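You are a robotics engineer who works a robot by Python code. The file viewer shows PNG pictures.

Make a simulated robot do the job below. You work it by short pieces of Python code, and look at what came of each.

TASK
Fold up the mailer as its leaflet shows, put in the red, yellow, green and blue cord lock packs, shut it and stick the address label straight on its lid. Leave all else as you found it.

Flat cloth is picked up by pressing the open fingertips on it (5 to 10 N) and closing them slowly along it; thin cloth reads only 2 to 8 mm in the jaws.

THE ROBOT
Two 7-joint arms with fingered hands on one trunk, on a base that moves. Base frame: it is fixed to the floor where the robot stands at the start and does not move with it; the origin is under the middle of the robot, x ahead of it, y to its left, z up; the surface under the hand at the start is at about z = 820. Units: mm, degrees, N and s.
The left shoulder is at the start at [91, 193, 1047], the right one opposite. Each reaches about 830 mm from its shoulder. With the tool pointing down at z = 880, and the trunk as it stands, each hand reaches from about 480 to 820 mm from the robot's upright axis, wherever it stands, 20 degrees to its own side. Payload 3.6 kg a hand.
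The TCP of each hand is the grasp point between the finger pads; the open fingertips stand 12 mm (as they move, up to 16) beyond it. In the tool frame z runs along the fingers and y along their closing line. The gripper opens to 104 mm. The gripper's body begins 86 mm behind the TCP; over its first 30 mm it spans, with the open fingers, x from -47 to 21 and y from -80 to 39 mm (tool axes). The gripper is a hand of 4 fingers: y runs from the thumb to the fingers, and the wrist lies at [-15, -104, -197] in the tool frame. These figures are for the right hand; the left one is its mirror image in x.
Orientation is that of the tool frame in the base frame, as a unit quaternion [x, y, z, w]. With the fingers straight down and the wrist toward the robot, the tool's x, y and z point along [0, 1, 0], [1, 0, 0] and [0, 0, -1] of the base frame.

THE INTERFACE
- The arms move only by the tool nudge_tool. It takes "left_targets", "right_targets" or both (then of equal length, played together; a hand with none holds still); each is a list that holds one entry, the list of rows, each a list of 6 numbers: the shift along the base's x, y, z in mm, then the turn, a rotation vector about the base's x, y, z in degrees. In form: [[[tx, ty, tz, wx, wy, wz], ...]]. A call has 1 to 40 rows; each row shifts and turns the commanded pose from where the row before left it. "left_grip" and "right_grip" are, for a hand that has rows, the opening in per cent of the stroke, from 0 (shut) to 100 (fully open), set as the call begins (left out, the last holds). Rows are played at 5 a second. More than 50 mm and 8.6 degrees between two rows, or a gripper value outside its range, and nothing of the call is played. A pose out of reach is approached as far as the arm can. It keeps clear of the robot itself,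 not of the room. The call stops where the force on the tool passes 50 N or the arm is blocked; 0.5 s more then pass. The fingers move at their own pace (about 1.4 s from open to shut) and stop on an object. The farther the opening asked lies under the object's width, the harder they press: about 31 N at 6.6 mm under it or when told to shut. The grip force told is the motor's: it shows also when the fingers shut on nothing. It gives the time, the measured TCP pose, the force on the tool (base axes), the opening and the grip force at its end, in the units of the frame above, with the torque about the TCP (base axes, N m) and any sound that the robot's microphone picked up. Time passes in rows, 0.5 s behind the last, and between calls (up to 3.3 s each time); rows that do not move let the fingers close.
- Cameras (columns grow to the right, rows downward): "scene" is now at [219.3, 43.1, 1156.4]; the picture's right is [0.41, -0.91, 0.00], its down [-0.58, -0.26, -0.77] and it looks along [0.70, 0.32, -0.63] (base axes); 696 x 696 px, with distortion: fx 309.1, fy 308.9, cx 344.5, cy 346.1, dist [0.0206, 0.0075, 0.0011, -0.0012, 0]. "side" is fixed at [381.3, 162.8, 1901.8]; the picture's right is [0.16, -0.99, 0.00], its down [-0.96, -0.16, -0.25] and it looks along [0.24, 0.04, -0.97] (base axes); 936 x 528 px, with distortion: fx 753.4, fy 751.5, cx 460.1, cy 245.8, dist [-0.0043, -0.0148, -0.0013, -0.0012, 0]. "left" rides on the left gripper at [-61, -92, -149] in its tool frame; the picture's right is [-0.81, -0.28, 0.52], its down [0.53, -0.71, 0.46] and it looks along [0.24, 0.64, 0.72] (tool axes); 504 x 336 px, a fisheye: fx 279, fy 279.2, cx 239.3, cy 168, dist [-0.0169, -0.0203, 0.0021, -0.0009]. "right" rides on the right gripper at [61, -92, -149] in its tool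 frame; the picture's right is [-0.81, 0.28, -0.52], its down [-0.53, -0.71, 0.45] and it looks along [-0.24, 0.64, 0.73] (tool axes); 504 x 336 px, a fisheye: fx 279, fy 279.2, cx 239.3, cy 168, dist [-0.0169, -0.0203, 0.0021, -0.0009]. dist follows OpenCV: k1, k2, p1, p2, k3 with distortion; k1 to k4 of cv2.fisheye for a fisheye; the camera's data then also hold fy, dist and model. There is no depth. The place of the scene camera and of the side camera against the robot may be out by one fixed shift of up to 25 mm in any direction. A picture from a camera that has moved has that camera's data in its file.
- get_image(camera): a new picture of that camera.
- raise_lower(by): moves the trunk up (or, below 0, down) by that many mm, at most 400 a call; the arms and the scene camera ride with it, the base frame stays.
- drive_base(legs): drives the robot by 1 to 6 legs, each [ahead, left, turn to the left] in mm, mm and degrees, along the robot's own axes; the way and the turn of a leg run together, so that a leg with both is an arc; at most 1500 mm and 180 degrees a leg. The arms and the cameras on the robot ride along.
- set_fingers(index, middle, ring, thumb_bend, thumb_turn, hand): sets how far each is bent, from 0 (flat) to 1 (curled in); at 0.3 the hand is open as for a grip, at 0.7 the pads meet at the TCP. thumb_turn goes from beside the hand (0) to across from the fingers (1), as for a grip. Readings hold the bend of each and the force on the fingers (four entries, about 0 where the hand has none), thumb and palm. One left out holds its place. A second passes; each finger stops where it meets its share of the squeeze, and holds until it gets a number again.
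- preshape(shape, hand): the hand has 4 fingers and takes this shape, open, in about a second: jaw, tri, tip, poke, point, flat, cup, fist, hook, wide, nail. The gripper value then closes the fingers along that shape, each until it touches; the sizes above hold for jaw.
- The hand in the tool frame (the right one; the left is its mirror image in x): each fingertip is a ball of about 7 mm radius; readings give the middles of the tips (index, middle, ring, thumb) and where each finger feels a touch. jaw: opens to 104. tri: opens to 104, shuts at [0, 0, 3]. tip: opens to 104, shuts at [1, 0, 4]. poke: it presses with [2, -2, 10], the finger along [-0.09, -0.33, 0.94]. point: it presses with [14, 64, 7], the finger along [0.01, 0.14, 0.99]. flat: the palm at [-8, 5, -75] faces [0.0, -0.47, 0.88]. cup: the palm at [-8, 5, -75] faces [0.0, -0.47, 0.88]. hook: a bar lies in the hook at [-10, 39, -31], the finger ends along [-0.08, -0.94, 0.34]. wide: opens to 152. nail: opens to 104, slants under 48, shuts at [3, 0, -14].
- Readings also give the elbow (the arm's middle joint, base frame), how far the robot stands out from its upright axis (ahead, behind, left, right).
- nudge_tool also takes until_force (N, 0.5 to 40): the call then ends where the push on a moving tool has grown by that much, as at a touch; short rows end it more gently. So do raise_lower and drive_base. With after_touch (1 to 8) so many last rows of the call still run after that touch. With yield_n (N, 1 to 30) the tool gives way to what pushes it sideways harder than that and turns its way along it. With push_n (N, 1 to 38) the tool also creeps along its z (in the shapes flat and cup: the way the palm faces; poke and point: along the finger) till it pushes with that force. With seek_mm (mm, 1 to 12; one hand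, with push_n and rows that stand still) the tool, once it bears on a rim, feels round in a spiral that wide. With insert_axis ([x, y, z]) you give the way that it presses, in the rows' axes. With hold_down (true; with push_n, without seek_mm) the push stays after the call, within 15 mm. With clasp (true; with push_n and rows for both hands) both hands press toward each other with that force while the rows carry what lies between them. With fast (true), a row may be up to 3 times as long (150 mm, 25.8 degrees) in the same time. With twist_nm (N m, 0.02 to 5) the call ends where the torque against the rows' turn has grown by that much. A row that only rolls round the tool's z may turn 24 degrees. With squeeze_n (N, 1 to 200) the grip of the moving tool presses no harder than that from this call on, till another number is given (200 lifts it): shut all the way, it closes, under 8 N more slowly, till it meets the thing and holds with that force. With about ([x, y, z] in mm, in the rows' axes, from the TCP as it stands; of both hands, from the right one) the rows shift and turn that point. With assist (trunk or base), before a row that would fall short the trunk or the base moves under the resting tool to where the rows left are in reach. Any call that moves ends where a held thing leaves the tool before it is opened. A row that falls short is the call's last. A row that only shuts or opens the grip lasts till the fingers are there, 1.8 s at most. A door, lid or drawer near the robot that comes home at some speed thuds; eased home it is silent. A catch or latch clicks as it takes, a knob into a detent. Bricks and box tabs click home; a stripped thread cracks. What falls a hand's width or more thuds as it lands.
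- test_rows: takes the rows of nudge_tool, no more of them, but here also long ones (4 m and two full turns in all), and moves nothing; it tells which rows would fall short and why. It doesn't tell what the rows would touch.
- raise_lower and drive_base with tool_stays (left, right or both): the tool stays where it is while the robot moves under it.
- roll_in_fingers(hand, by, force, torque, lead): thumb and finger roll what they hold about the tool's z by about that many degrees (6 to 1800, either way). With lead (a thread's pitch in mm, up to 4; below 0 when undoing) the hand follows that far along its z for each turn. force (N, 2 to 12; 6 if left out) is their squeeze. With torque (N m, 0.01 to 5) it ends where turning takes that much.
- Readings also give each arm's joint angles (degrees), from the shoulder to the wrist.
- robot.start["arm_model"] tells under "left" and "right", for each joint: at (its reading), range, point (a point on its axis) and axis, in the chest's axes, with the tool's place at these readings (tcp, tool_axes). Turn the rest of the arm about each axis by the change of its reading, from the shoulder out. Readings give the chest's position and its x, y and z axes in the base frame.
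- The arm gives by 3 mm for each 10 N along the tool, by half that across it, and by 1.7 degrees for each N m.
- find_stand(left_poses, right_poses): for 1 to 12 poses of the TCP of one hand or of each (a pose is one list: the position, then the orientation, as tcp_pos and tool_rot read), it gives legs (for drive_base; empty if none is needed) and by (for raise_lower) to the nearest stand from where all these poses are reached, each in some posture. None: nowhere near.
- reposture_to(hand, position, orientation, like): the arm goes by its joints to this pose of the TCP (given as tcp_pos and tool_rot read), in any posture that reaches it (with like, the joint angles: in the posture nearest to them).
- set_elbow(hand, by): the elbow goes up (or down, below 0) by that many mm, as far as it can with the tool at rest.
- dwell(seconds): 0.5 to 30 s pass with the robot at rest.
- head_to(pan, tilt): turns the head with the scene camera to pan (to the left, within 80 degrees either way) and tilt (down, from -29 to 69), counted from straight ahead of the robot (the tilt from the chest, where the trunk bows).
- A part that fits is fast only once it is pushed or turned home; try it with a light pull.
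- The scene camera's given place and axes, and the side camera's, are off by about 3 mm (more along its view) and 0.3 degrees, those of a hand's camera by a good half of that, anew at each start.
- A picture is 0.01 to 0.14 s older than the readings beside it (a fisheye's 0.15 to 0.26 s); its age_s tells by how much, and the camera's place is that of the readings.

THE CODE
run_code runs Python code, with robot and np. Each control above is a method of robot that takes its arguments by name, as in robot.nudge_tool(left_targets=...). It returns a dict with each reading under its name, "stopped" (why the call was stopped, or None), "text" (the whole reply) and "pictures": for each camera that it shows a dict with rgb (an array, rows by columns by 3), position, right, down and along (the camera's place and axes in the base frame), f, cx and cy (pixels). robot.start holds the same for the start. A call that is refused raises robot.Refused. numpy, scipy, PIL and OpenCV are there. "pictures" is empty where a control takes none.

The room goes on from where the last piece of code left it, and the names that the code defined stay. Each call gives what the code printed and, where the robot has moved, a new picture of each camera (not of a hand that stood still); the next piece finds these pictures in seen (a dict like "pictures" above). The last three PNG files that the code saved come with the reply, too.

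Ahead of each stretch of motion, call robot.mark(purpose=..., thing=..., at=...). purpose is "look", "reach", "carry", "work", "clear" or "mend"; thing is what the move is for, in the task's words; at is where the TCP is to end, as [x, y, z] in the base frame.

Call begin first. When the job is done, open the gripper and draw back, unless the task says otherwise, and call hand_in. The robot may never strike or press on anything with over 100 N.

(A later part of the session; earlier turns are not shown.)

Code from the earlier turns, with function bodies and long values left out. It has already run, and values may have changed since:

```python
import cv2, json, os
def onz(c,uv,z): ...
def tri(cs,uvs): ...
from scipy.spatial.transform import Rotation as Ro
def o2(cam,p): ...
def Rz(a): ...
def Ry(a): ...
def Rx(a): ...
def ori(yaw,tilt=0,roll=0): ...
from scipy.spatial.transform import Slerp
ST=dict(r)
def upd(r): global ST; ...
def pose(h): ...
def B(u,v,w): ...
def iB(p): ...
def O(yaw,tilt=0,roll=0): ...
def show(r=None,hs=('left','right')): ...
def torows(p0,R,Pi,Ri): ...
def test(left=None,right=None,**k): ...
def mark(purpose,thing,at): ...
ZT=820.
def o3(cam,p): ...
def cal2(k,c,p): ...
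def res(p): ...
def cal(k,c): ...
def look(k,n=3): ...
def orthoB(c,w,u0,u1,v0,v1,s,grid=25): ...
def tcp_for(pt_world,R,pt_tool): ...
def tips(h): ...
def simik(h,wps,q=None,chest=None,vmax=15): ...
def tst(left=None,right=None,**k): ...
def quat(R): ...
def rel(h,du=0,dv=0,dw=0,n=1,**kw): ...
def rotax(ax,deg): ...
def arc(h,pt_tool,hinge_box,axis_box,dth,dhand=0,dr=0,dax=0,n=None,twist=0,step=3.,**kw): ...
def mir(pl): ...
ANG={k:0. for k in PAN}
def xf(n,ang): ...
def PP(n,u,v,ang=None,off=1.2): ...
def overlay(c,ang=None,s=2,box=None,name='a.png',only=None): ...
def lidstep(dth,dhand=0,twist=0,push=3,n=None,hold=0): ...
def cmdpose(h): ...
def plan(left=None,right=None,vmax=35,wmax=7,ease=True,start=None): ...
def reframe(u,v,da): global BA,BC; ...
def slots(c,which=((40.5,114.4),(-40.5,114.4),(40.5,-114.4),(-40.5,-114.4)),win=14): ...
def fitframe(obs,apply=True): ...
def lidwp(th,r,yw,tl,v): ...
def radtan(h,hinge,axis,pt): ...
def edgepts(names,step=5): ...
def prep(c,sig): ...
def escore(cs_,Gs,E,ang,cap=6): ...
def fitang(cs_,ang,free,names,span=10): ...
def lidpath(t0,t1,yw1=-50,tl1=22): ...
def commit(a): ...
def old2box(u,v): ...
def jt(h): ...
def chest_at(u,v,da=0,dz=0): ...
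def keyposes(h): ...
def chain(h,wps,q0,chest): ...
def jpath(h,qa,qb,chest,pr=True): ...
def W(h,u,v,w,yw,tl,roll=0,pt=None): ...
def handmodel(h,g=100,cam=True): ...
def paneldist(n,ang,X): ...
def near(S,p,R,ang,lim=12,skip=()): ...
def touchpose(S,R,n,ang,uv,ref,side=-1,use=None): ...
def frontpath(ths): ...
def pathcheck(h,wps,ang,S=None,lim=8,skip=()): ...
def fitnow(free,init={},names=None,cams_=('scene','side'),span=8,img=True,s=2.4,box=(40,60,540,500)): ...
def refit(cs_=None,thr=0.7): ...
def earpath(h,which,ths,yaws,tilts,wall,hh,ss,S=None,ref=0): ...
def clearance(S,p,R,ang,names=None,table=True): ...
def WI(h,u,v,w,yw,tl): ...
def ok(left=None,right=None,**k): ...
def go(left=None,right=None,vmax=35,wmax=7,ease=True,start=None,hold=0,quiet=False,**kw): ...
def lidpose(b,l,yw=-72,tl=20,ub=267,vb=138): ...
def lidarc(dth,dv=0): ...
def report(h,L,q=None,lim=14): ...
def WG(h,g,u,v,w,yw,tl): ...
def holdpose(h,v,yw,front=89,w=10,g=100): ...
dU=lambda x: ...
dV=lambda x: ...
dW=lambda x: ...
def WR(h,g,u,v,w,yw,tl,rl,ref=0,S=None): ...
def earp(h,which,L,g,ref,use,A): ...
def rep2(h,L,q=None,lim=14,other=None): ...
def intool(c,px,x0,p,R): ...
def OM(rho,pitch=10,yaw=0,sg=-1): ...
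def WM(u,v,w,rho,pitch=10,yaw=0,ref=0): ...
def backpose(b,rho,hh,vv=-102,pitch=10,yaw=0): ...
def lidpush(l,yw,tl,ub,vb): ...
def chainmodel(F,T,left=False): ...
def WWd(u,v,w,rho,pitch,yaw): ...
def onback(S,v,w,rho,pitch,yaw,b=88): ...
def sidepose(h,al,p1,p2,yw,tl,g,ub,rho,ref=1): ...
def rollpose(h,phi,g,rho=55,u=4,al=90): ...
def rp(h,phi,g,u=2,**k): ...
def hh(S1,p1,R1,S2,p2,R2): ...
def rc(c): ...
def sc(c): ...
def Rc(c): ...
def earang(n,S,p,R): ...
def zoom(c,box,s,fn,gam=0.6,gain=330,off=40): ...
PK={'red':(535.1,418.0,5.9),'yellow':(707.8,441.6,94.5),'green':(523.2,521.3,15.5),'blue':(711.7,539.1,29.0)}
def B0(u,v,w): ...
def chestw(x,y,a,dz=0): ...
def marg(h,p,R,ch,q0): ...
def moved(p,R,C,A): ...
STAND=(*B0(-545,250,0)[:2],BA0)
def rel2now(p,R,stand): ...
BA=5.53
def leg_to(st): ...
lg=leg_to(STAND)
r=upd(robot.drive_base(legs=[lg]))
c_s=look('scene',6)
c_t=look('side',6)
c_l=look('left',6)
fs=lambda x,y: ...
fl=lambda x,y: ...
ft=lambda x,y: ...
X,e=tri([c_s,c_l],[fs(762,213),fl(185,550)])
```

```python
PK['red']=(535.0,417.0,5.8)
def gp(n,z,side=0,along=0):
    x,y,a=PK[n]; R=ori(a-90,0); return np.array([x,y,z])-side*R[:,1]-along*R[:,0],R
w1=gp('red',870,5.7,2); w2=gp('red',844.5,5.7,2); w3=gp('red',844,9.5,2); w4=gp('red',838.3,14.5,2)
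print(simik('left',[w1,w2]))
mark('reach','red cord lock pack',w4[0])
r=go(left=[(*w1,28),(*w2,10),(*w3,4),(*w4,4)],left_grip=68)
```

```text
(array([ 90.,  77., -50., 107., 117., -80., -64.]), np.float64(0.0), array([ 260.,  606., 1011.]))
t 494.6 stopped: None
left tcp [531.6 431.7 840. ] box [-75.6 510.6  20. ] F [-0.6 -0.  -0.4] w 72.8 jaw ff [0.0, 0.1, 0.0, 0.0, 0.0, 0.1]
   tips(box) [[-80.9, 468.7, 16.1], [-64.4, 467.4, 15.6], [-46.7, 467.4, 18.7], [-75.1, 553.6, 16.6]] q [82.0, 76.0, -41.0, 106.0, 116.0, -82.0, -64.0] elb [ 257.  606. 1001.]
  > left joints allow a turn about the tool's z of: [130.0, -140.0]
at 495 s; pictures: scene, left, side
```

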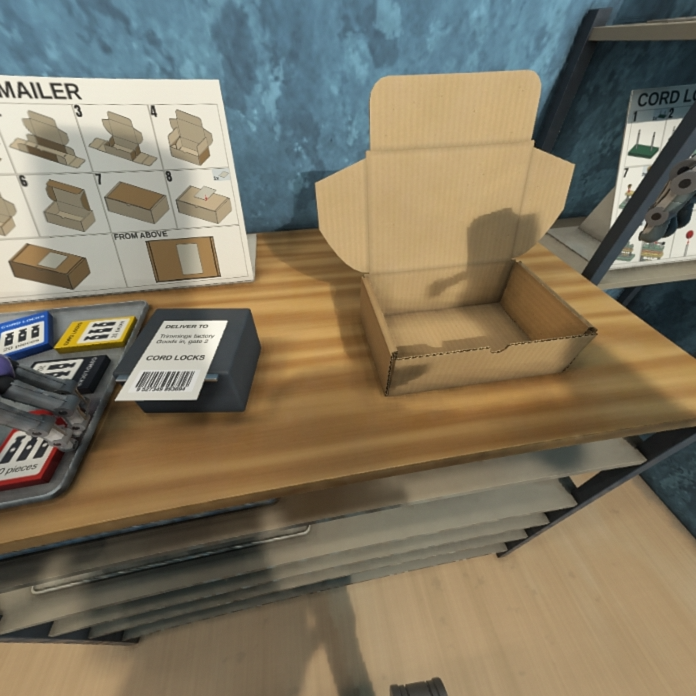

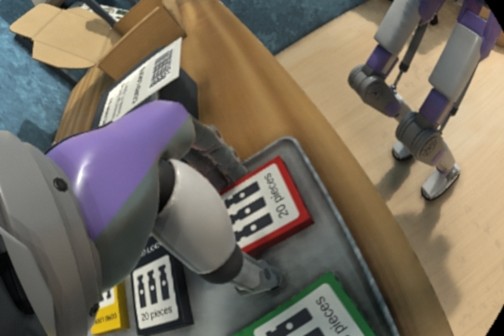

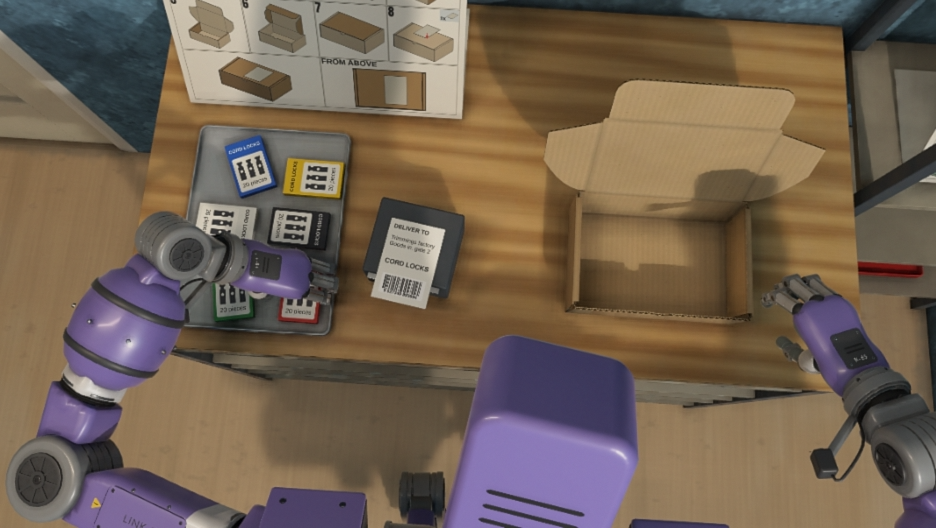

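```python
mark('reach','red cord lock pack',w4[0])
r=upd(robot.nudge_tool(left_targets=[[[0,0,-1.5,0,0,0]]+[[0]*6]*3],left_grip=0,squeeze_n=16)); show(r,['left'])
def plc(v,z,yw=-90,u=0): return B(u,v,z-ZT),O(yw,0)
for v in (-41,41):
    p,R=plc(v,836); S_=handmodel('left',62)
    print(v,near(S_,p,R,ANG,20),simik('left',[(B(-60,250,140),O(-88,0)),plc(v,955),(p,R)]),hh(S_,*plc(v,955),handmodel('right',35),*pose('right')))
```

```text
t 495.9 stopped: None
left tcp [530.1 431.3 836.2] box [-77.1 510.3  16.2] F [-0.2  0.   0.1] w 53.8 jaw ff [0.7, 0.1, 0.8, 0.0, 1.4, 0.0]
   tips(box) [[-83.4, 481.1, 12.4], [-66.1, 479.6, 13.0], [-48.5, 481.8, 15.4], [-77.8, 550.2, 13.4]] q [82.0, 76.0, -41.0, 106.0, 116.0, -82.0, -64.0] elb [ 257.  606. 1001.]
  > left_mean force: [0.2, 0.06, 0.04]
  > left_touch: [[-6.3, 23.4, 3.6], -, [28.4, 23.2, 1.6], [0.0, -31.6, 2.9]]
  > right_mean force: [-0.07, 0.13, -0.04]
  > left joints allow a turn about the tool's z of: [130.0, -140.0]
-41 {'base': (2, 1), 'eFR': (15, 7), 'eBR': (15, 13), 'oR': (18, 13), 'iR': (11, 13), 'table': (5, 1)} (array([116., -13., -77.,  58.,  88., -63., -25.]), np.float64(0.0), array([ 507.,  236., 1004.])) (51, 28, 7)
41 {'base': (2, 1), 'eFL': (17, 25), 'eBL': (19, 25), 'oL': (18, 25), 'sL': (13, 26), 'iL': (11, 25), 'table': (5, 1)} (array([112.,   3., -74.,  77.,  86., -67., -21.]), np.float64(0.0), array([510., 322., 985.])) (96, 7, 0)
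at 496 s; pictures: scene, left, side
```

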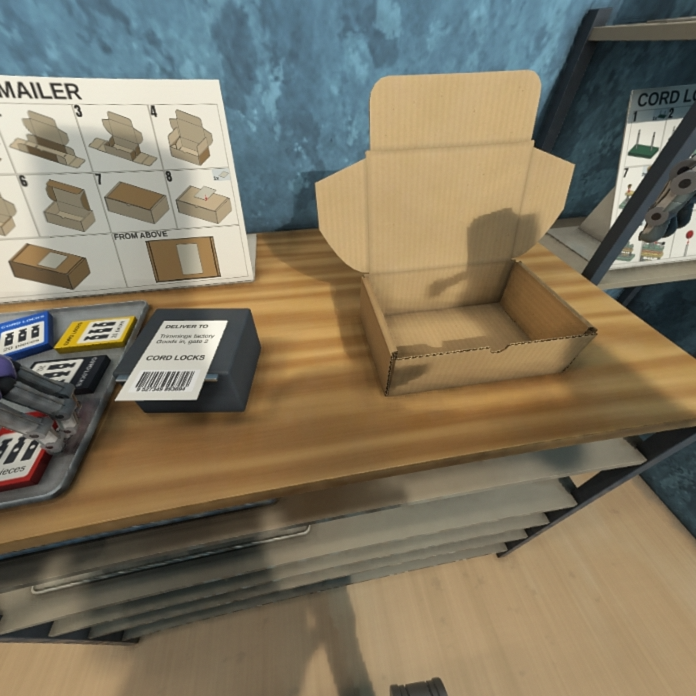

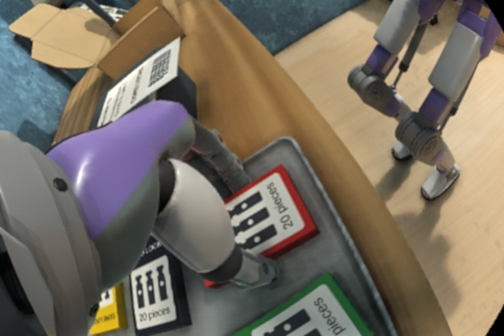

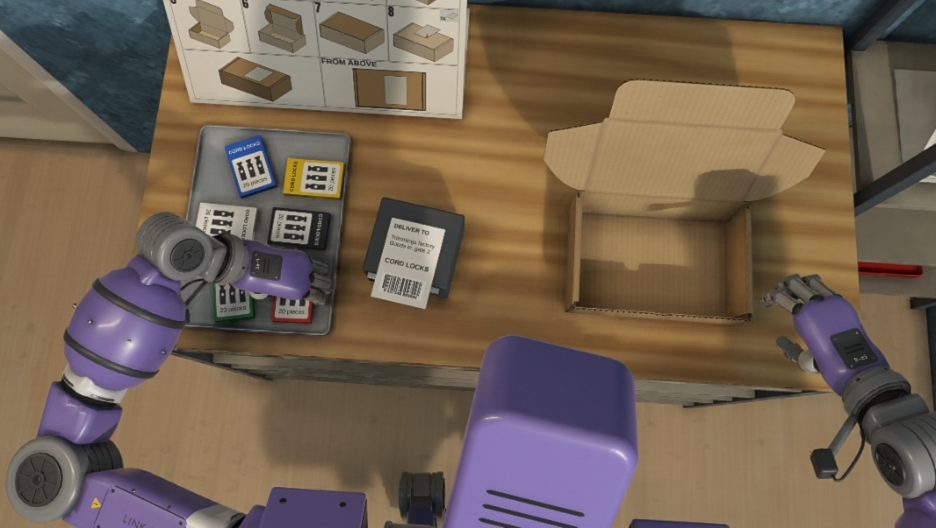

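```python
def carry(n,v,zb,mids=(),yoff=0):
    p,R=pose('left'); dz=p[2]-824.7
    pe,Re=plc(v+yoff,zb+dz+0.3)
    wps=[(p+[0,0,2],R,1.5),(p+[0,0,22],R,14)]+list(mids)+[(B(-45,250,138),O(-88,0)),(B(-4,v+yoff+45,132),Re),(pe+[0,0,78],Re,30),(pe+[0,0,12],Re,24),(pe,Re,7)]
    pathcheck('left',wps,ANG,handmodel('left',54),lim=14,skip=('base','table'))
    mark('carry',n+' cord lock pack',pe)
    return go(left=wps,vmax=42,wmax=7)
p,R=pose('left')
r=carry('red',-41,822.5,[(np.array([540,420,925.]),R,30)],yoff=-1)
```

```text
left near: {'iR': (12, 7, 0.94)}
t 501.7 stopped: None
left tcp [ 658.8 -111.9  839.6] box [ -1.3 -42.8  19.6] F [-1.3  0.8  6.4] w 47.1 jaw ff [8.5, 5.2, 11.2, 0.1, 16.4, 0.1]
   tips(box) [[-7.3, -71.2, 15.5], [8.8, -71.1, 15.5], [26.1, -67.0, 21.1], [-1.6, -6.3, 15.9]] q [122.0, -11.0, -87.0, 59.0, 100.0, -56.0, -25.0] elb [ 514.  242. 1034.]
  > left_touch: [[-6.4, 23.7, 3.5], [9.9, 22.5, 4.2], [26.7, 23.2, 4.3], [0.7, -31.7, 3.9]]
  > left joints allow a turn about the tool's z of: [20.0, -70.0]
at 502 s; pictures: scene, left, side
```

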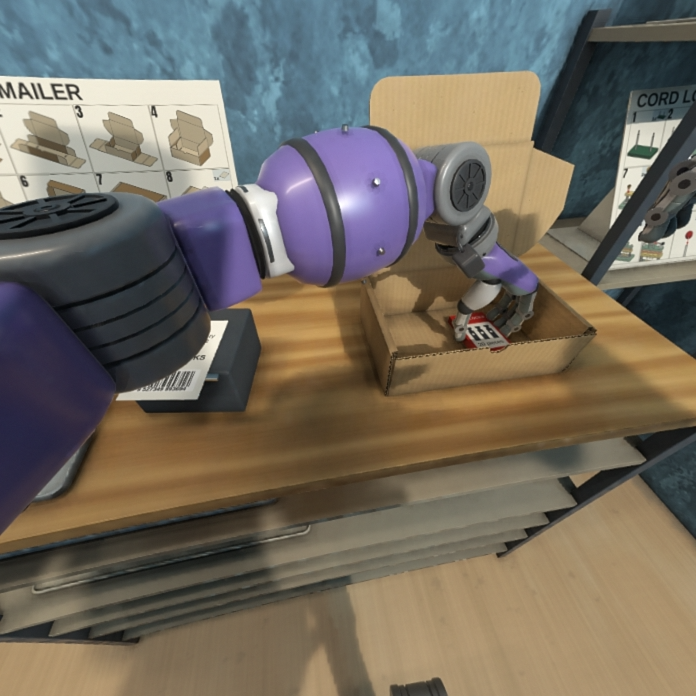

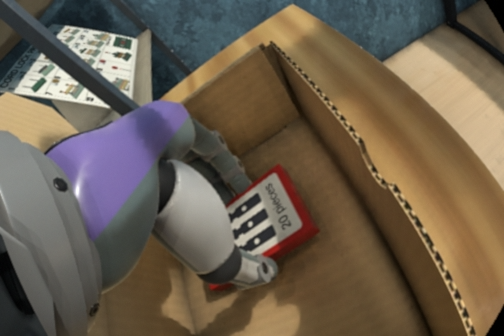

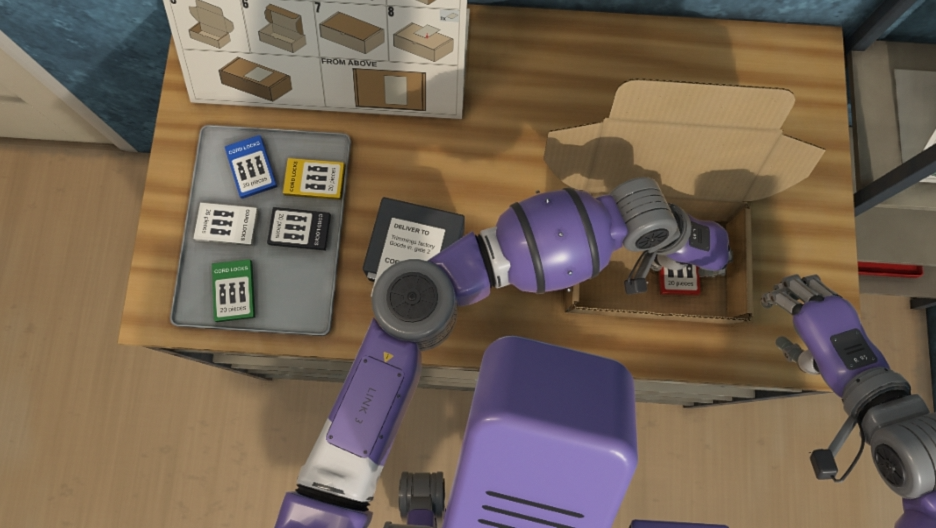

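```python
def fetch(n,g,side,mids,zg=838.5):
    p,R=pose('left'); v=iB(p)[1]; z0=p[2]
    wps=[(p+[0,0,5],R,1.7),(p+[0,0,28],R,14),(B(-3,v+4,104),R,32),(B(-15,v+70,136),R)]+list(mids)+[(*gp(n,905,side,2),42),(*gp(n,856,side,2),24),(*gp(n,zg,side,2),8)]
    pathcheck('left',wps,ANG,handmodel('left',g),lim=12,skip=('base','table'))
    print(simik('left',wps))
    mark('reach',n+' cord lock pack',wps[-1][0])
    return go(left=wps,vmax=42,wmax=7,left_grip=g)
r=fetch('yellow',66,-4,[(np.array([625,200,965.]),ori(-55,0)),(np.array([680,390,950.]),ori(-12,0))])
```

```text
left near: {'iR': (8, 19, 0.0), 'sR': (10, 19, 0.05)}
(array([106.,  60., -67., 101.,  59., -68.,  40.]), np.float64(0.0), array([ 349.,  575., 1001.]))
t 509.4 stopped: None
left tcp [714.  439.3 838.8] box [106.7 500.5  18.8] F [-0.7  0.2 -0.8] w 68.7 jaw ff [0.0, 0.0, 0.0, 0.0, 0.0, 0.0]
   tips(box) [[147.2, 494.8, 14.4], [147.8, 511.0, 14.2], [149.0, 526.7, 18.6], [64.7, 501.7, 16.3]] q [129.0, 62.0, -96.0, 100.0, 66.0, -58.0, 46.0] elb [ 353.  575. 1054.]
  > left joints allow a turn about the tool's z of: [110.0, -140.0]
at 509 s; pictures: scene, left, side
```

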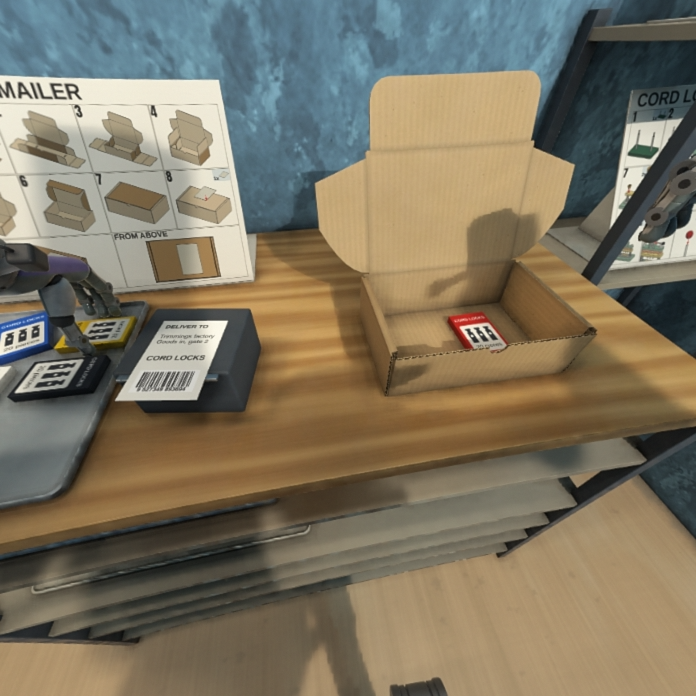

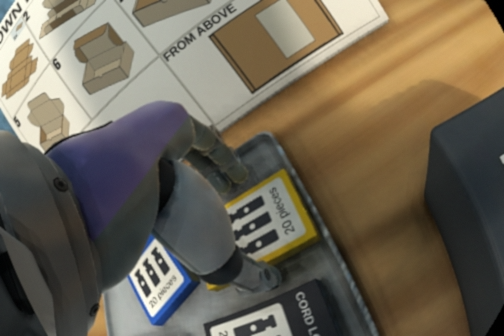

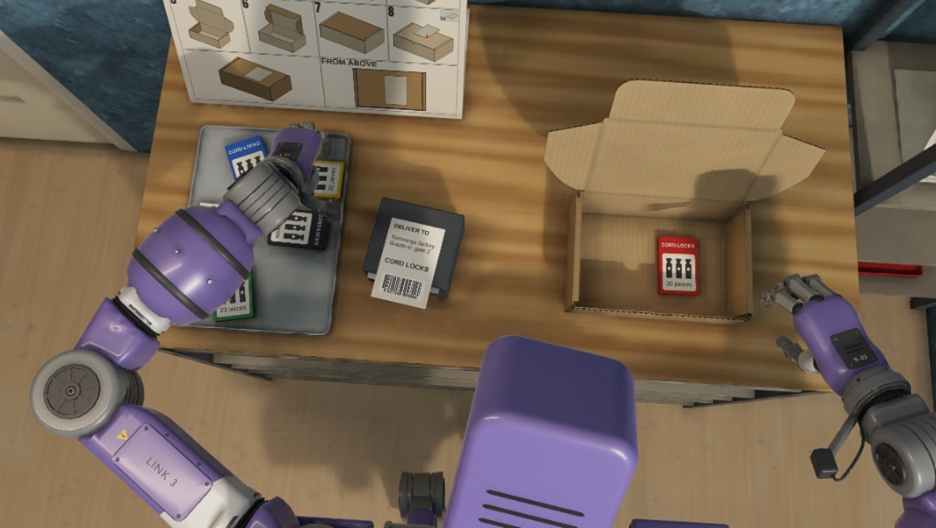

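```python
c_leaf=look('left',8); c_leaf_s=look('scene',8)
def grip(n,dz=0):
    mark('reach',n+' cord lock pack',pose('left')[0])
    r=upd(robot.nudge_tool(left_targets=[[[0,0,dz,0,0,0]]+[[0]*6]*4],left_grip=0,squeeze_n=16)); show(r,['left'])
    t=r['left_touch']; print(t)
    ys=[x[1] for x in t[:3] if isinstance(x,list)]
    if not ys or not isinstance(t[3],list): raise Exception('no hold')
    return (np.mean(ys)+t[3][1])/2
def carry(n,v,zb,mids=(),yoff=0):
    p,R=pose('left'); dz=p[2]-820.7
    pe,Re=plc(v+yoff,zb+dz-0.5)
    wps=[(p+[0,0,2],R,1.5),(p+[0,0,22],R,14)]+list(mids)+[(B(-35,240,142),O(-85,0)),(B(-4,v+yoff+45,134),Re),(np.r_[pe[:2],917],Re,30),(pe+[0,0,12],Re,24),(pe,Re,6)]
    pathcheck('left',wps,ANG,handmodel('left',54),lim=14,skip=('base','table'))
    mark('carry',n+' cord lock pack',pe)
    return go(left=wps,vmax=42,wmax=7)
yo=grip('yellow',-1)
r=carry('yellow',41,822.5,[(np.array([690,420,925.]),ori(-8,0),30),(np.array([640,320,962.]),ori(-45,0))],yoff=yo)
```

```text
t 510.9 stopped: None
left tcp [713.7 439.2 838.5] box [106.4 500.5  18.5] F [0.3 1.  0.2] w 48.6 jaw ff [8.5, 4.3, 2.2, 0.0, 15.1, 0.0]
   tips(box) [[138.0, 494.6, 14.7], [137.9, 510.1, 14.6], [138.6, 528.1, 17.6], [72.7, 500.6, 15.2]] q [128.0, 62.0, -96.0, 100.0, 65.0, -58.0, 46.0] elb [ 350.  576. 1052.]
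  > left_mean force: [-0.24, -0.07, 0.19]
  > left_touch: [[-5.4, 27.6, 4.2], [10.8, 26.0, 3.7], [27.4, 25.1, 0.8], [-1.4, -29.6, 2.5]]
  > right_mean force: [-0.02, 0.1, 0.09]
  > left joints allow a turn about the tool's z of: [110.0, -140.0]
[[-5.4, 27.6, 4.2], [10.8, 26.0, 3.7], [27.4, 25.1, 0.8], [-1.4, -29.6, 2.5]]
left near: {}
t 517.4 stopped: None
left tcp [651.4 -27.9 838.6] box [-0.6 41.6 18.6] F [ 0.5 -0.7 -0.4] w 48.0 jaw ff [7.9, 4.7, 3.1, 0.0, 15.5, 0.0]
   tips(box) [[-5.6, 10.6, 14.6], [9.3, 10.3, 14.5], [26.7, 10.6, 18.5], [-0.6, 75.6, 15.7]] q [125.0, 5.0, -92.0, 77.0, 104.0, -53.0, -22.0] elb [ 513.  327. 1047.]
  > left_touch: [[-5.1, 25.8, 4.6], [10.0, 25.9, 3.8], [27.5, 25.2, 0.5], [-0.5, -29.1, 3.1]]
  > left joints allow a turn about the tool's z of: [50.0, -120.0]
at 517 s; pictures: scene, left, side
```

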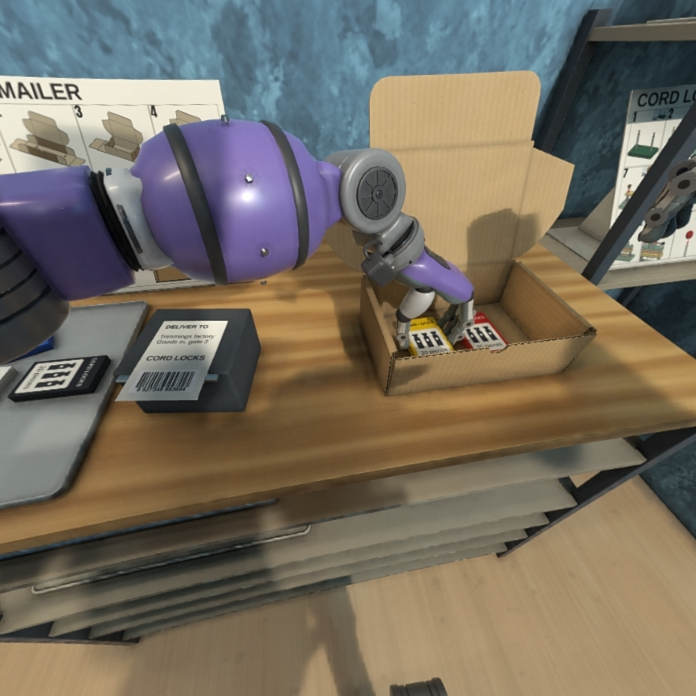

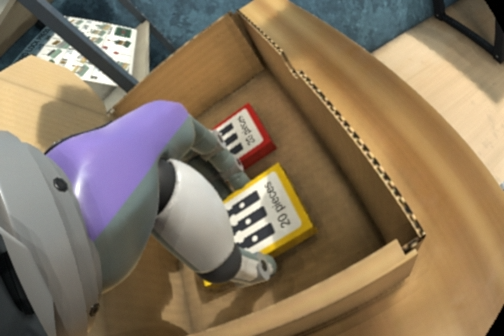

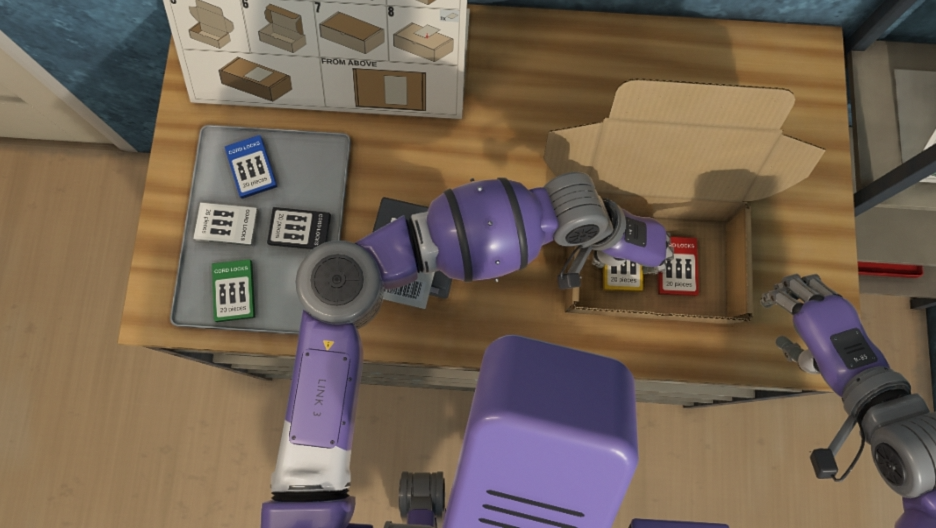

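```python
r=rel('left',dw=-5,n=3,until_force=2.5)
def fetch(n,g,side,mids,zg=837.5):
    p,R=pose('left'); v=iB(p)[1]; z0=p[2]
    wps=[(p+[0,0,3],R,1.2),(p+[0,0,28],R,14),(B(-3,v,104),R,32),(B(-15,v+60,138),R)]+list(mids)+[(*gp(n,905,side,2),42),(*gp(n,856,side,2),24),(*gp(n,zg,side,2),8)]
    pathcheck('left',wps,ANG,handmodel('left',g),lim=12,skip=('base','table'))
    print(simik('left',wps))
    mark('reach',n+' cord lock pack',wps[-1][0])
    return go(left=wps,vmax=42,wmax=7,left_grip=g)
r=fetch('green',65,0,[(np.array([590,230,962.]),ori(-80,0)),(np.array([535,460,945.]),ori(-75,0))])
```

```text
t 518.7 stopped: stopped in row 3 (left hand): the force on the tool changed by as much as was asked; the commanded pose now lies on the row's line, as far along as the tool got
left tcp [652.2 -27.6 835.7] box [ 0.2 41.8 15.7] F [ 0.5 -0.1 -0.1] w 48.0 jaw ff [7.9, 4.8, 3.3, 0.1, 15.9, 0.0]
   tips(box) [[-4.7, 11.3, 11.8], [10.0, 10.5, 11.6], [27.4, 10.8, 15.6], [0.3, 75.8, 12.8]] q [125.0, 5.0, -92.0, 77.0, 103.0, -53.0, -22.0] elb [ 518.  331. 1042.]
  > left_touch: [[-6.0, 26.9, 3.8], [9.8, 26.0, 4.2], [26.5, 24.4, -0.4], [0.3, -29.3, 2.4]]
  > left joints allow a turn about the tool's z of: [50.0, -120.0]
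  > stopped in row 3 (left hand): the force on the tool changed by as much as was asked; the commanded pose now lies on the row's line, as far along as the tool got
left near: {'iL': (10, 25, 0.0)}
(array([ 90.,  86., -55.,  96., 123., -78., -75.]), np.float64(0.0), array([ 219.,  614., 1038.]))
t 525.8 stopped: None
left tcp [520.2 519.8 836.5] box [-78.4 599.3  16.5] F [ 0.6 -0.7 -1.1] w 67.6 jaw ff [0.0, 0.0, 0.0, 0.1, 0.0, 0.1]
   tips(box) [[-77.3, 557.9, 13.0], [-60.1, 560.6, 12.9], [-43.5, 564.8, 16.9], [-85.7, 640.4, 14.0]] q [111.0, 87.0, -78.0, 96.0, 125.0, -77.0, -76.0] elb [ 218.  612. 1047.]
  > left joints allow a turn about the tool's z of: [120.0, -210.0]
at 526 s; pictures: scene, left, side
```

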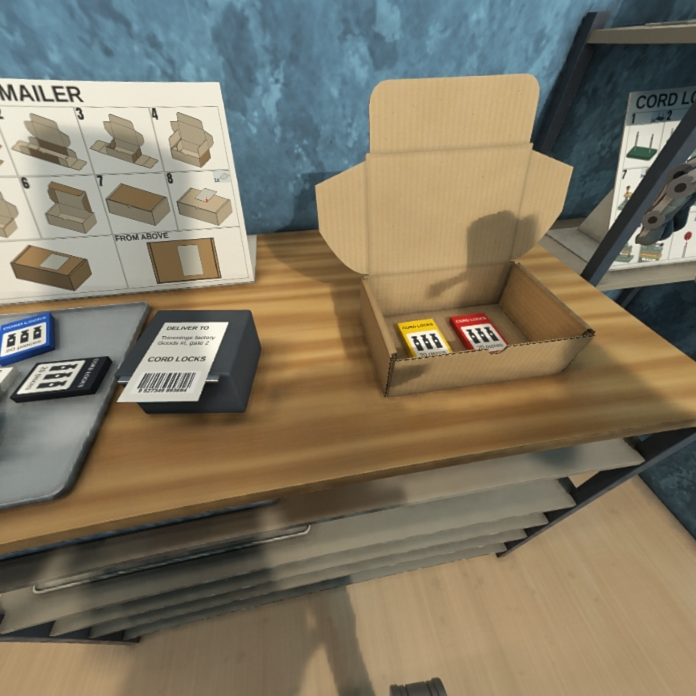

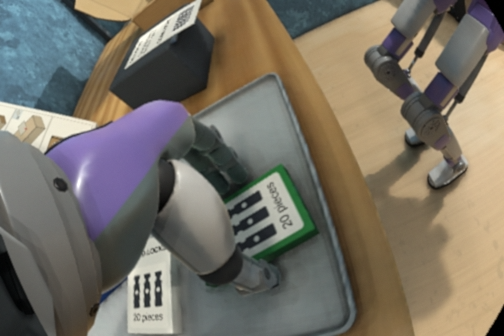

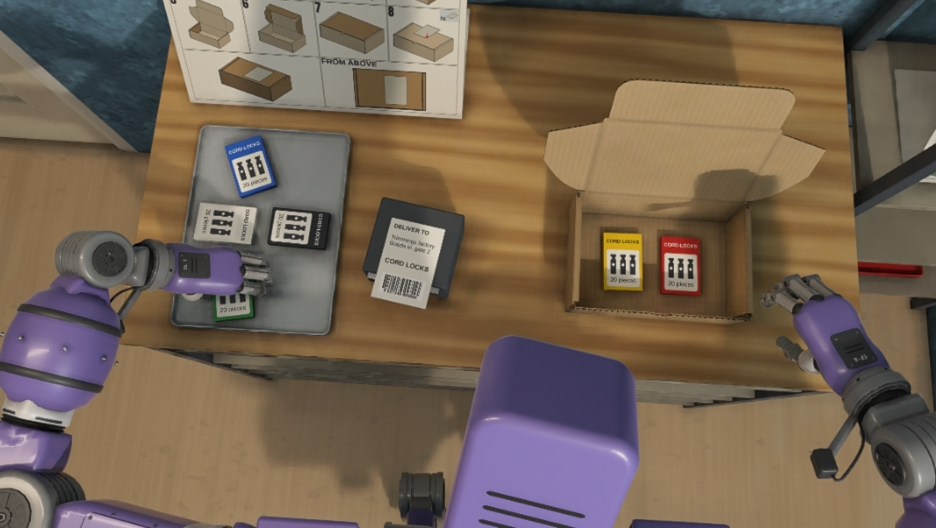

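```python
def packs_in(c,w):
    s=3; im=orthoB(c,w,-70,70,-105,105,s,0); hsv=cv2.cvtColor(im,cv2.COLOR_RGB2HSV); out={}
    H,Sa,V=[hsv[...,i].astype(int) for i in range(3)]
    for n,m in dict(red=((H<6)|(H>170))&(Sa>140)&(V>70),yellow=(H>21)&(H<33)&(Sa>170)&(V>120),green=(H>45)&(H<80)&(Sa>80),blue=(H>100)&(H<125)&(Sa>120)).items():
        cn,_=cv2.findContours(m.astype(np.uint8),0,1)
        cn=[x for x in cn if cv2.contourArea(x)>3000]
        if cn:
            (cx,cy),(a,b),t=cv2.minAreaRect(max(cn,key=cv2.contourArea)); out[n]=(round(70-cy/s,1),round(105-cx/s,1),round(a/s),round(b/s),round(t,1))
    return out
pk=packs_in(look('side'),15.5); print(pk)
def carry(n,v,zb,mids=(),yoff=0,u=0):
    p,R=pose('left'); dz=p[2]-825.2
    pe,Re=plc(v+yoff,zb+dz,u=u-2)
    wps=[(p+[0,0,2],R,1.5),(p+[0,0,22],R,14)]+list(mids)+[(B(-35,240,142),O(-85,0)),(B(-4,v+yoff+45,134),Re),(np.r_[pe[:2],917],Re,30),(pe+[0,0,12],Re,24),(pe,Re,6)]
    pathcheck('left',wps,ANG,handmodel('left',54),lim=14,skip=('base','table'))
    mark('carry',n+' cord lock pack',pe)
    return go(left=wps,vmax=42,wmax=7)
yo=grip('green',0)
r=carry('green',pk['red'][1]+2,836.0,[(np.array([530,490,915.]),ori(-76,0),30)],yoff=yo,u=pk['red'][0])
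```

```text
{'red': (1.7, -40.7, 86, 58, 90.0), 'yellow': (3.0, 42.5, 85, 56, 88.2)}
t 527.8 stopped: None
left tcp [520.1 519.7 836.5] box [-78.5 599.3  16.5] F [-0.7 -0.1  0.4] w 48.1 jaw ff [8.8, 4.5, 2.1, 0.1, 15.3, 0.1]
   tips(box) [[-78.1, 568.7, 12.2], [-62.6, 570.4, 12.7], [-46.1, 574.4, 16.5], [-85.6, 632.4, 12.9]] q [111.0, 87.0, -78.0, 97.0, 125.0, -77.0, -76.0] elb [ 218.  612. 1047.]
  > left_mean force: [-0.01, -0.11, 0.15]
  > left_touch: [[-5.5, 25.9, 4.3], [11.5, 26.2, 3.9], [27.9, 24.8, 0.4], [-1.1, -29.2, 2.2]]
  > right_mean force: [-0.02, 0.12, -0.01]
  > left joints allow a turn about the tool's z of: [120.0, -210.0]
[[-5.5, 25.9, 4.3], [11.5, 26.2, 3.9], [27.9, 24.8, 0.4], [-1.1, -29.2, 2.2]]
left near: {'iR': (13, 19, 0.97)}
t 533.9 stopped: None
left tcp [ 660.6 -109.4  848.6] box [  0.7 -40.5  28.6] F [-0.6  0.4  0.1] w 47.5 jaw ff [9.0, 4.7, 2.0, 0.0, 15.7, 0.1]
   tips(box) [[-4.2, -71.1, 24.3], [11.4, -71.6, 24.6], [27.7, -71.7, 28.1], [-0.6, -6.6, 25.2]] q [124.0, -12.0, -89.0, 58.0, 104.0, -56.0, -25.0] elb [ 510.  240. 1042.]
  > left_touch: [[-5.6, 25.7, 4.2], [11.7, 26.4, 4.4], [27.3, 25.8, 1.0], [-0.6, -28.8, 3.3]]
  > left joints allow a turn about the tool's z of: [20.0, -70.0]
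at 534 s; pictures: scene, left, side
```

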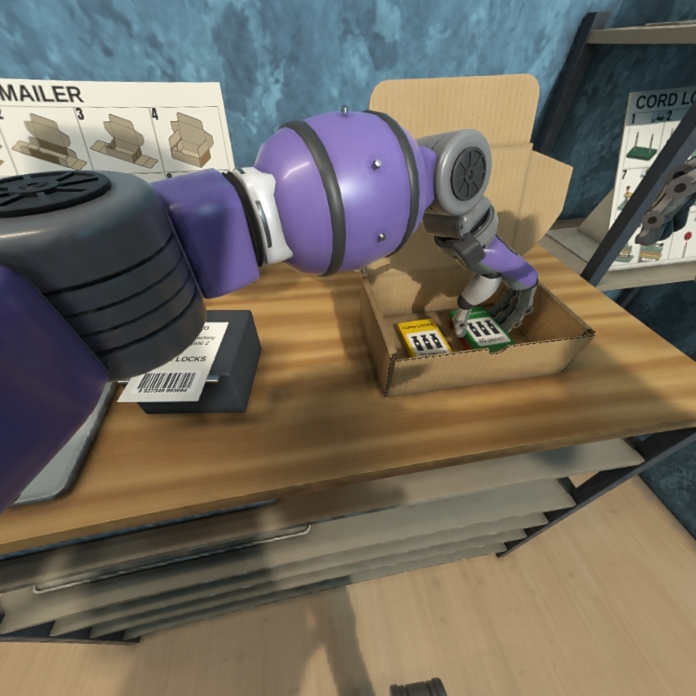

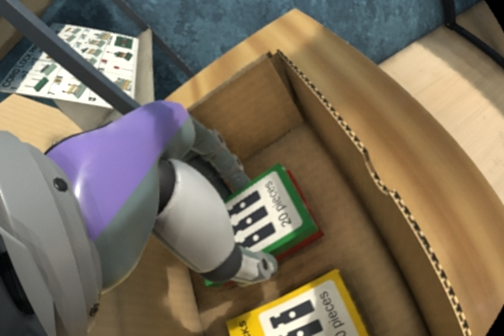

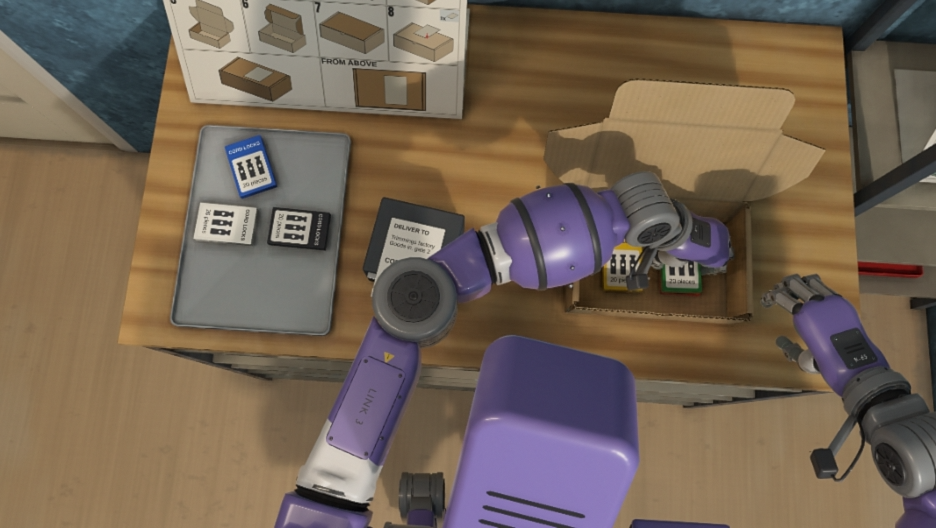

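```python
def fetch(n,g,side,mids,zg=837.5):
    p,R=pose('left'); v=iB(p)[1]; z0=p[2]
    wps=[(p+[0,0,-1.5],R,0.9),(p+[0,0,22],R,14),(B(-3,v+2,104),R,32),(B(-15,v+70,138),R)]+list(mids)+[(*gp(n,905,side,2),42),(*gp(n,856,side,2),24),(*gp(n,zg,side,2),8)]
    pathcheck('left',wps,ANG,handmodel('left',g),lim=25,skip=('base','table'))
    print(simik('left',wps))
    mark('reach',n+' cord lock pack',wps[-1][0])
    return go(left=wps,vmax=42,wmax=7,left_grip=g)
r=fetch('blue',66,0,[(np.array([625,230,965.]),ori(-74,0)),(np.array([690,480,945.]),ori(-63,0))])
```

```text
left near: {'eFR': (15, 7, 0.0), 'eBR': (15, 13, 0.0), 'oR': (17, 7, 0.0), 'sR': (12, 7, 0.03), 'iR': (10, 7, 0.0)}
(array([110.,  49., -57.,  45., 103., -87., -74.]), np.float64(0.0), array([ 401.,  540., 1008.]))
t 541.2 stopped: None
left tcp [709.5 537.7 837.1] box [111.7 598.9  17.1] F [ 0.4 -0.5 -0.1] w 68.9 jaw ff [0.1, 0.0, 0.0, 0.1, 0.0, 0.1]
   tips(box) [[122.3, 559.2, 13.0], [138.6, 565.7, 13.9], [152.9, 571.8, 17.3], [95.7, 637.4, 14.4]] q [119.0, 52.0, -80.0, 46.0, 119.0, -80.0, -76.0] elb [ 396.  548. 1032.]
  > left joints allow a turn about the tool's z of: [10.0, -200.0]
at 541 s; pictures: scene, left, side
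```

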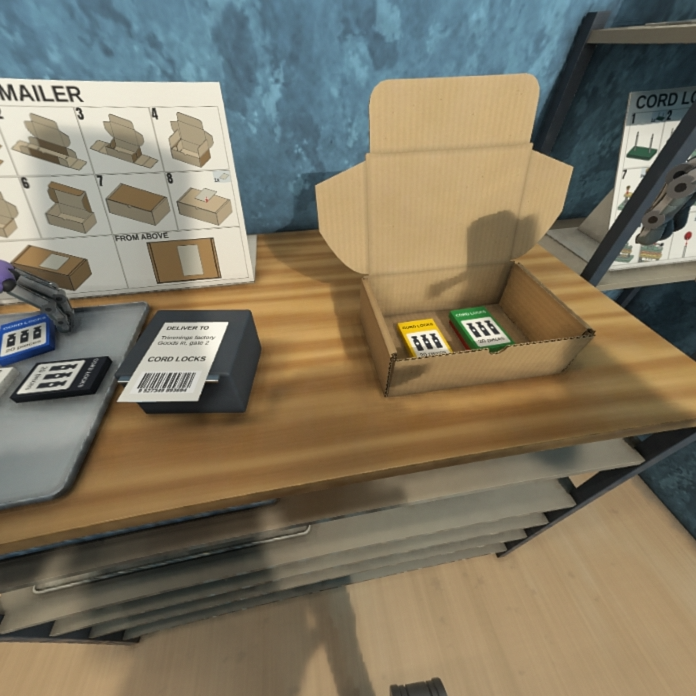

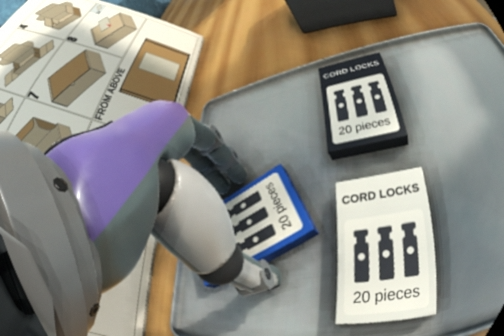

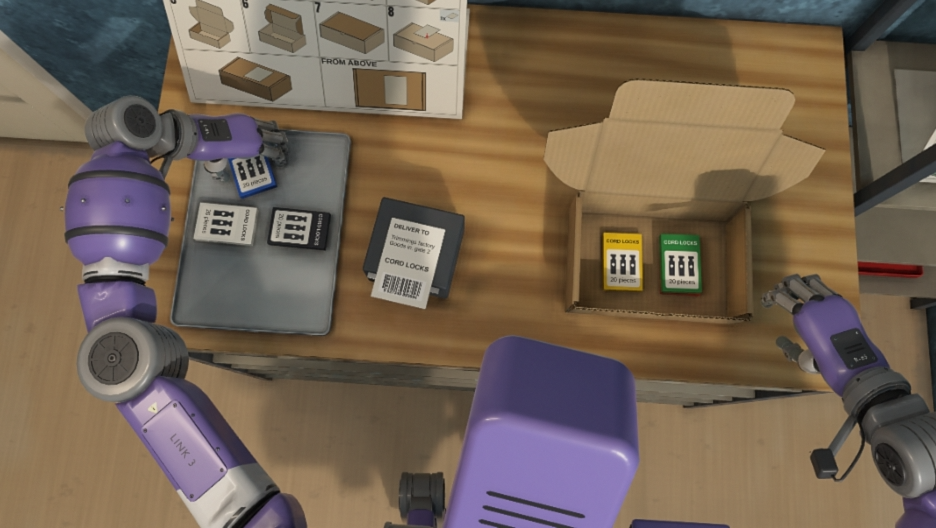

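```python
c_lab_s=look('scene',8); c_lab_t=look('side',8); c_leaf2=look('left',8)
yo=grip('blue',0)
r=carry('blue',pk['yellow'][1],836.0,[(np.array([690,500,920.]),ori(-63,0),30),(np.array([640,340,962.]),ori(-72,0))],yoff=yo,u=pk['yellow'][0])
```

```text
t 543.2 stopped: None
left tcp [709.4 537.6 837.1] box [111.6 598.8  17.1] F [-0.1 -0.3  0.1] w 48.2 jaw ff [8.4, 4.5, 2.6, 0.0, 15.4, 0.1]
   tips(box) [[118.0, 568.7, 12.9], [133.1, 575.4, 13.6], [148.8, 582.1, 17.0], [97.5, 629.2, 14.2]] q [119.0, 52.0, -80.0, 46.0, 119.0, -80.0, -76.0] elb [ 396.  548. 1032.]
  > left_mean force: [0.05, -0.08, 0.02]
  > left_touch: [[-5.9, 25.8, 3.7], [11.2, 25.0, 3.7], [26.5, 25.0, 0.2], [-1.3, -29.8, 3.2]]
  > right_mean force: [-0.1, -0.13, -0.15]
  > left joints allow a turn about the tool's z of: [10.0, -200.0]
[[-5.9, 25.8, 3.7], [11.2, 25.0, 3.7], [26.5, 25.0, 0.2], [-1.3, -29.8, 3.2]]
left near: {'iL': (13, 25, 0.98)}
t 549.3 stopped: None
left tcp [653.7 -28.6 847.8] box [ 1.6 40.6 27.8] F [ 0.7 -0.3 -0.1] w 47.2 jaw ff [8.8, 4.5, 2.9, 0.0, 16.3, 0.0]
   tips(box) [[-4.5, 10.4, 23.8], [12.1, 10.6, 24.4], [29.8, 11.6, 27.2], [0.8, 74.7, 25.0]] q [124.0, 5.0, -90.0, 77.0, 102.0, -55.0, -22.0] elb [ 516.  329. 1044.]
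  > left_touch: [[-6.0, 25.8, 4.1], [11.9, 25.4, 4.0], [26.9, 25.2, 0.9], [-0.4, -28.7, 3.4]]
  > left joints allow a turn about the tool's z of: [50.0, -120.0]
at 549 s; pictures: scene, left, side
```

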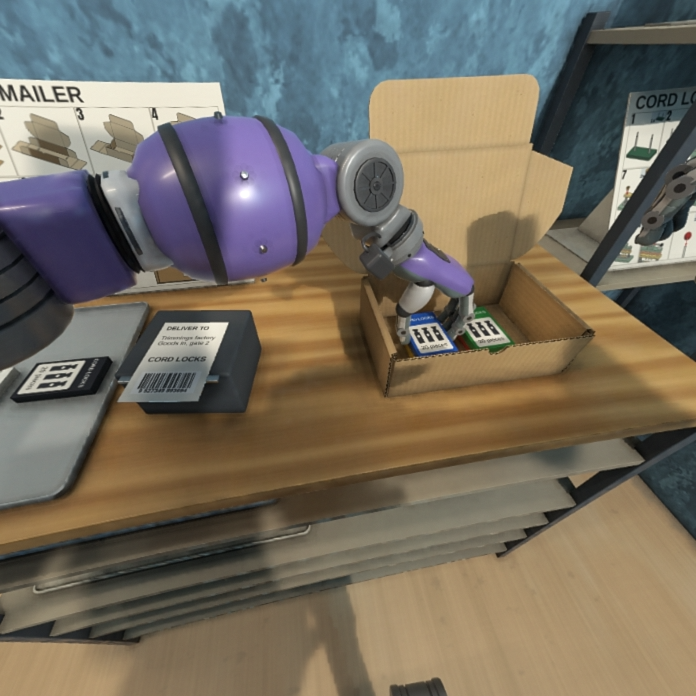

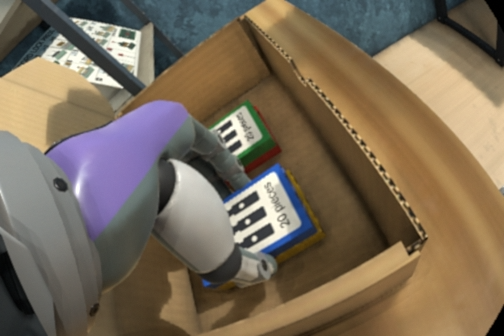

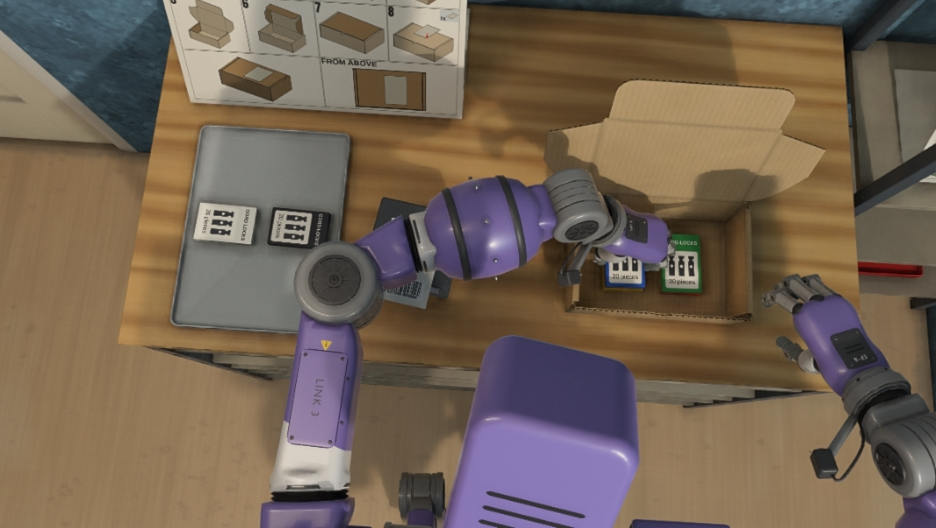

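```python
PHI=33.
def FR(e,n,phi=None):
    phi=np.radians(PHI if phi is None else phi)
    e=np.array(e,float); e/=np.linalg.norm(e); n=np.array(n,float); n=n-e*(n@e); n/=np.linalg.norm(n)
    T=np.array([[1,0,0],[0,np.cos(phi),np.sin(phi)],[0,-np.sin(phi),np.cos(phi)]]).T
    return Rz(BA)@np.array([np.cross(e,n),e,n]).T@T.T
def clapR(h,gam,psi):
    sg=-1 if h=='left' else 1; g=np.radians(gam); p=np.radians(psi)
    return FR([np.cos(g)*np.cos(p),sg*np.sin(g),-np.cos(g)*np.sin(p)],[-np.sin(g)*np.cos(p),sg*np.cos(g),np.sin(g)*np.sin(p)])
ST2=(*B(-630,40,0)[:2],BA)
ch2=chestw(*ST2)
x,y,a=ST['robot x, y, heading']; print(iB([x,y,0]))
pW,RW=B(-70,165,185),clapR('left',15,15)
pL,RL=rel2now(pW,RW,ST2); print(iB(pL))
p,R=pose('left'); v=iB(p)[1]
mid=Slerp([0,1],Ro.from_matrix([R,RL]))
wps=[(p+[0,0,-1.5],R,0.9),(p+[0,0,22],R,14),(B(-3,v,108),R,32),(B(0,v+90,160),mid(0.25).as_matrix()),(pL,RL)]
pathcheck('left',wps,ANG,handmodel('left',65),lim=40,skip=('base','table'))
q=None
for w in wps: q,e,elb=simik('left',[w],q); print(q,e,elb)
ok(left=wps,vmax=42)
```

```text
[-500.92  222.21 -820.  ]
[ 58.26 350.82 185.  ]
left near: {'eFL': (20, 25, 0.0), 'eBL': (20, 25, 0.0), 'oL': (18, 25, 0.0), 'sL': (12, 25, 0.0), 'iL': (11, 25, 0.0), 'dL': (38, 19, 0.45)}
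[117.   5. -80.  77.  93. -62. -21.] 0.0 [ 514.  327. 1011.]
[117.   4. -76.  77.  91. -66. -20.] 0.0 [ 514.  324. 1014.]
[122.   3. -71.  77.  93. -72. -18.] 0.0 [ 517.  319. 1041.]
[111.  24. -56.  96.  95. -66.   7.] 0.0 [482. 433. 994.]
[ 62.  53. -14. 126.  60. -45. 108.] 0.0 [291. 553. 888.]
at 549 s; pictures: scene, side
```

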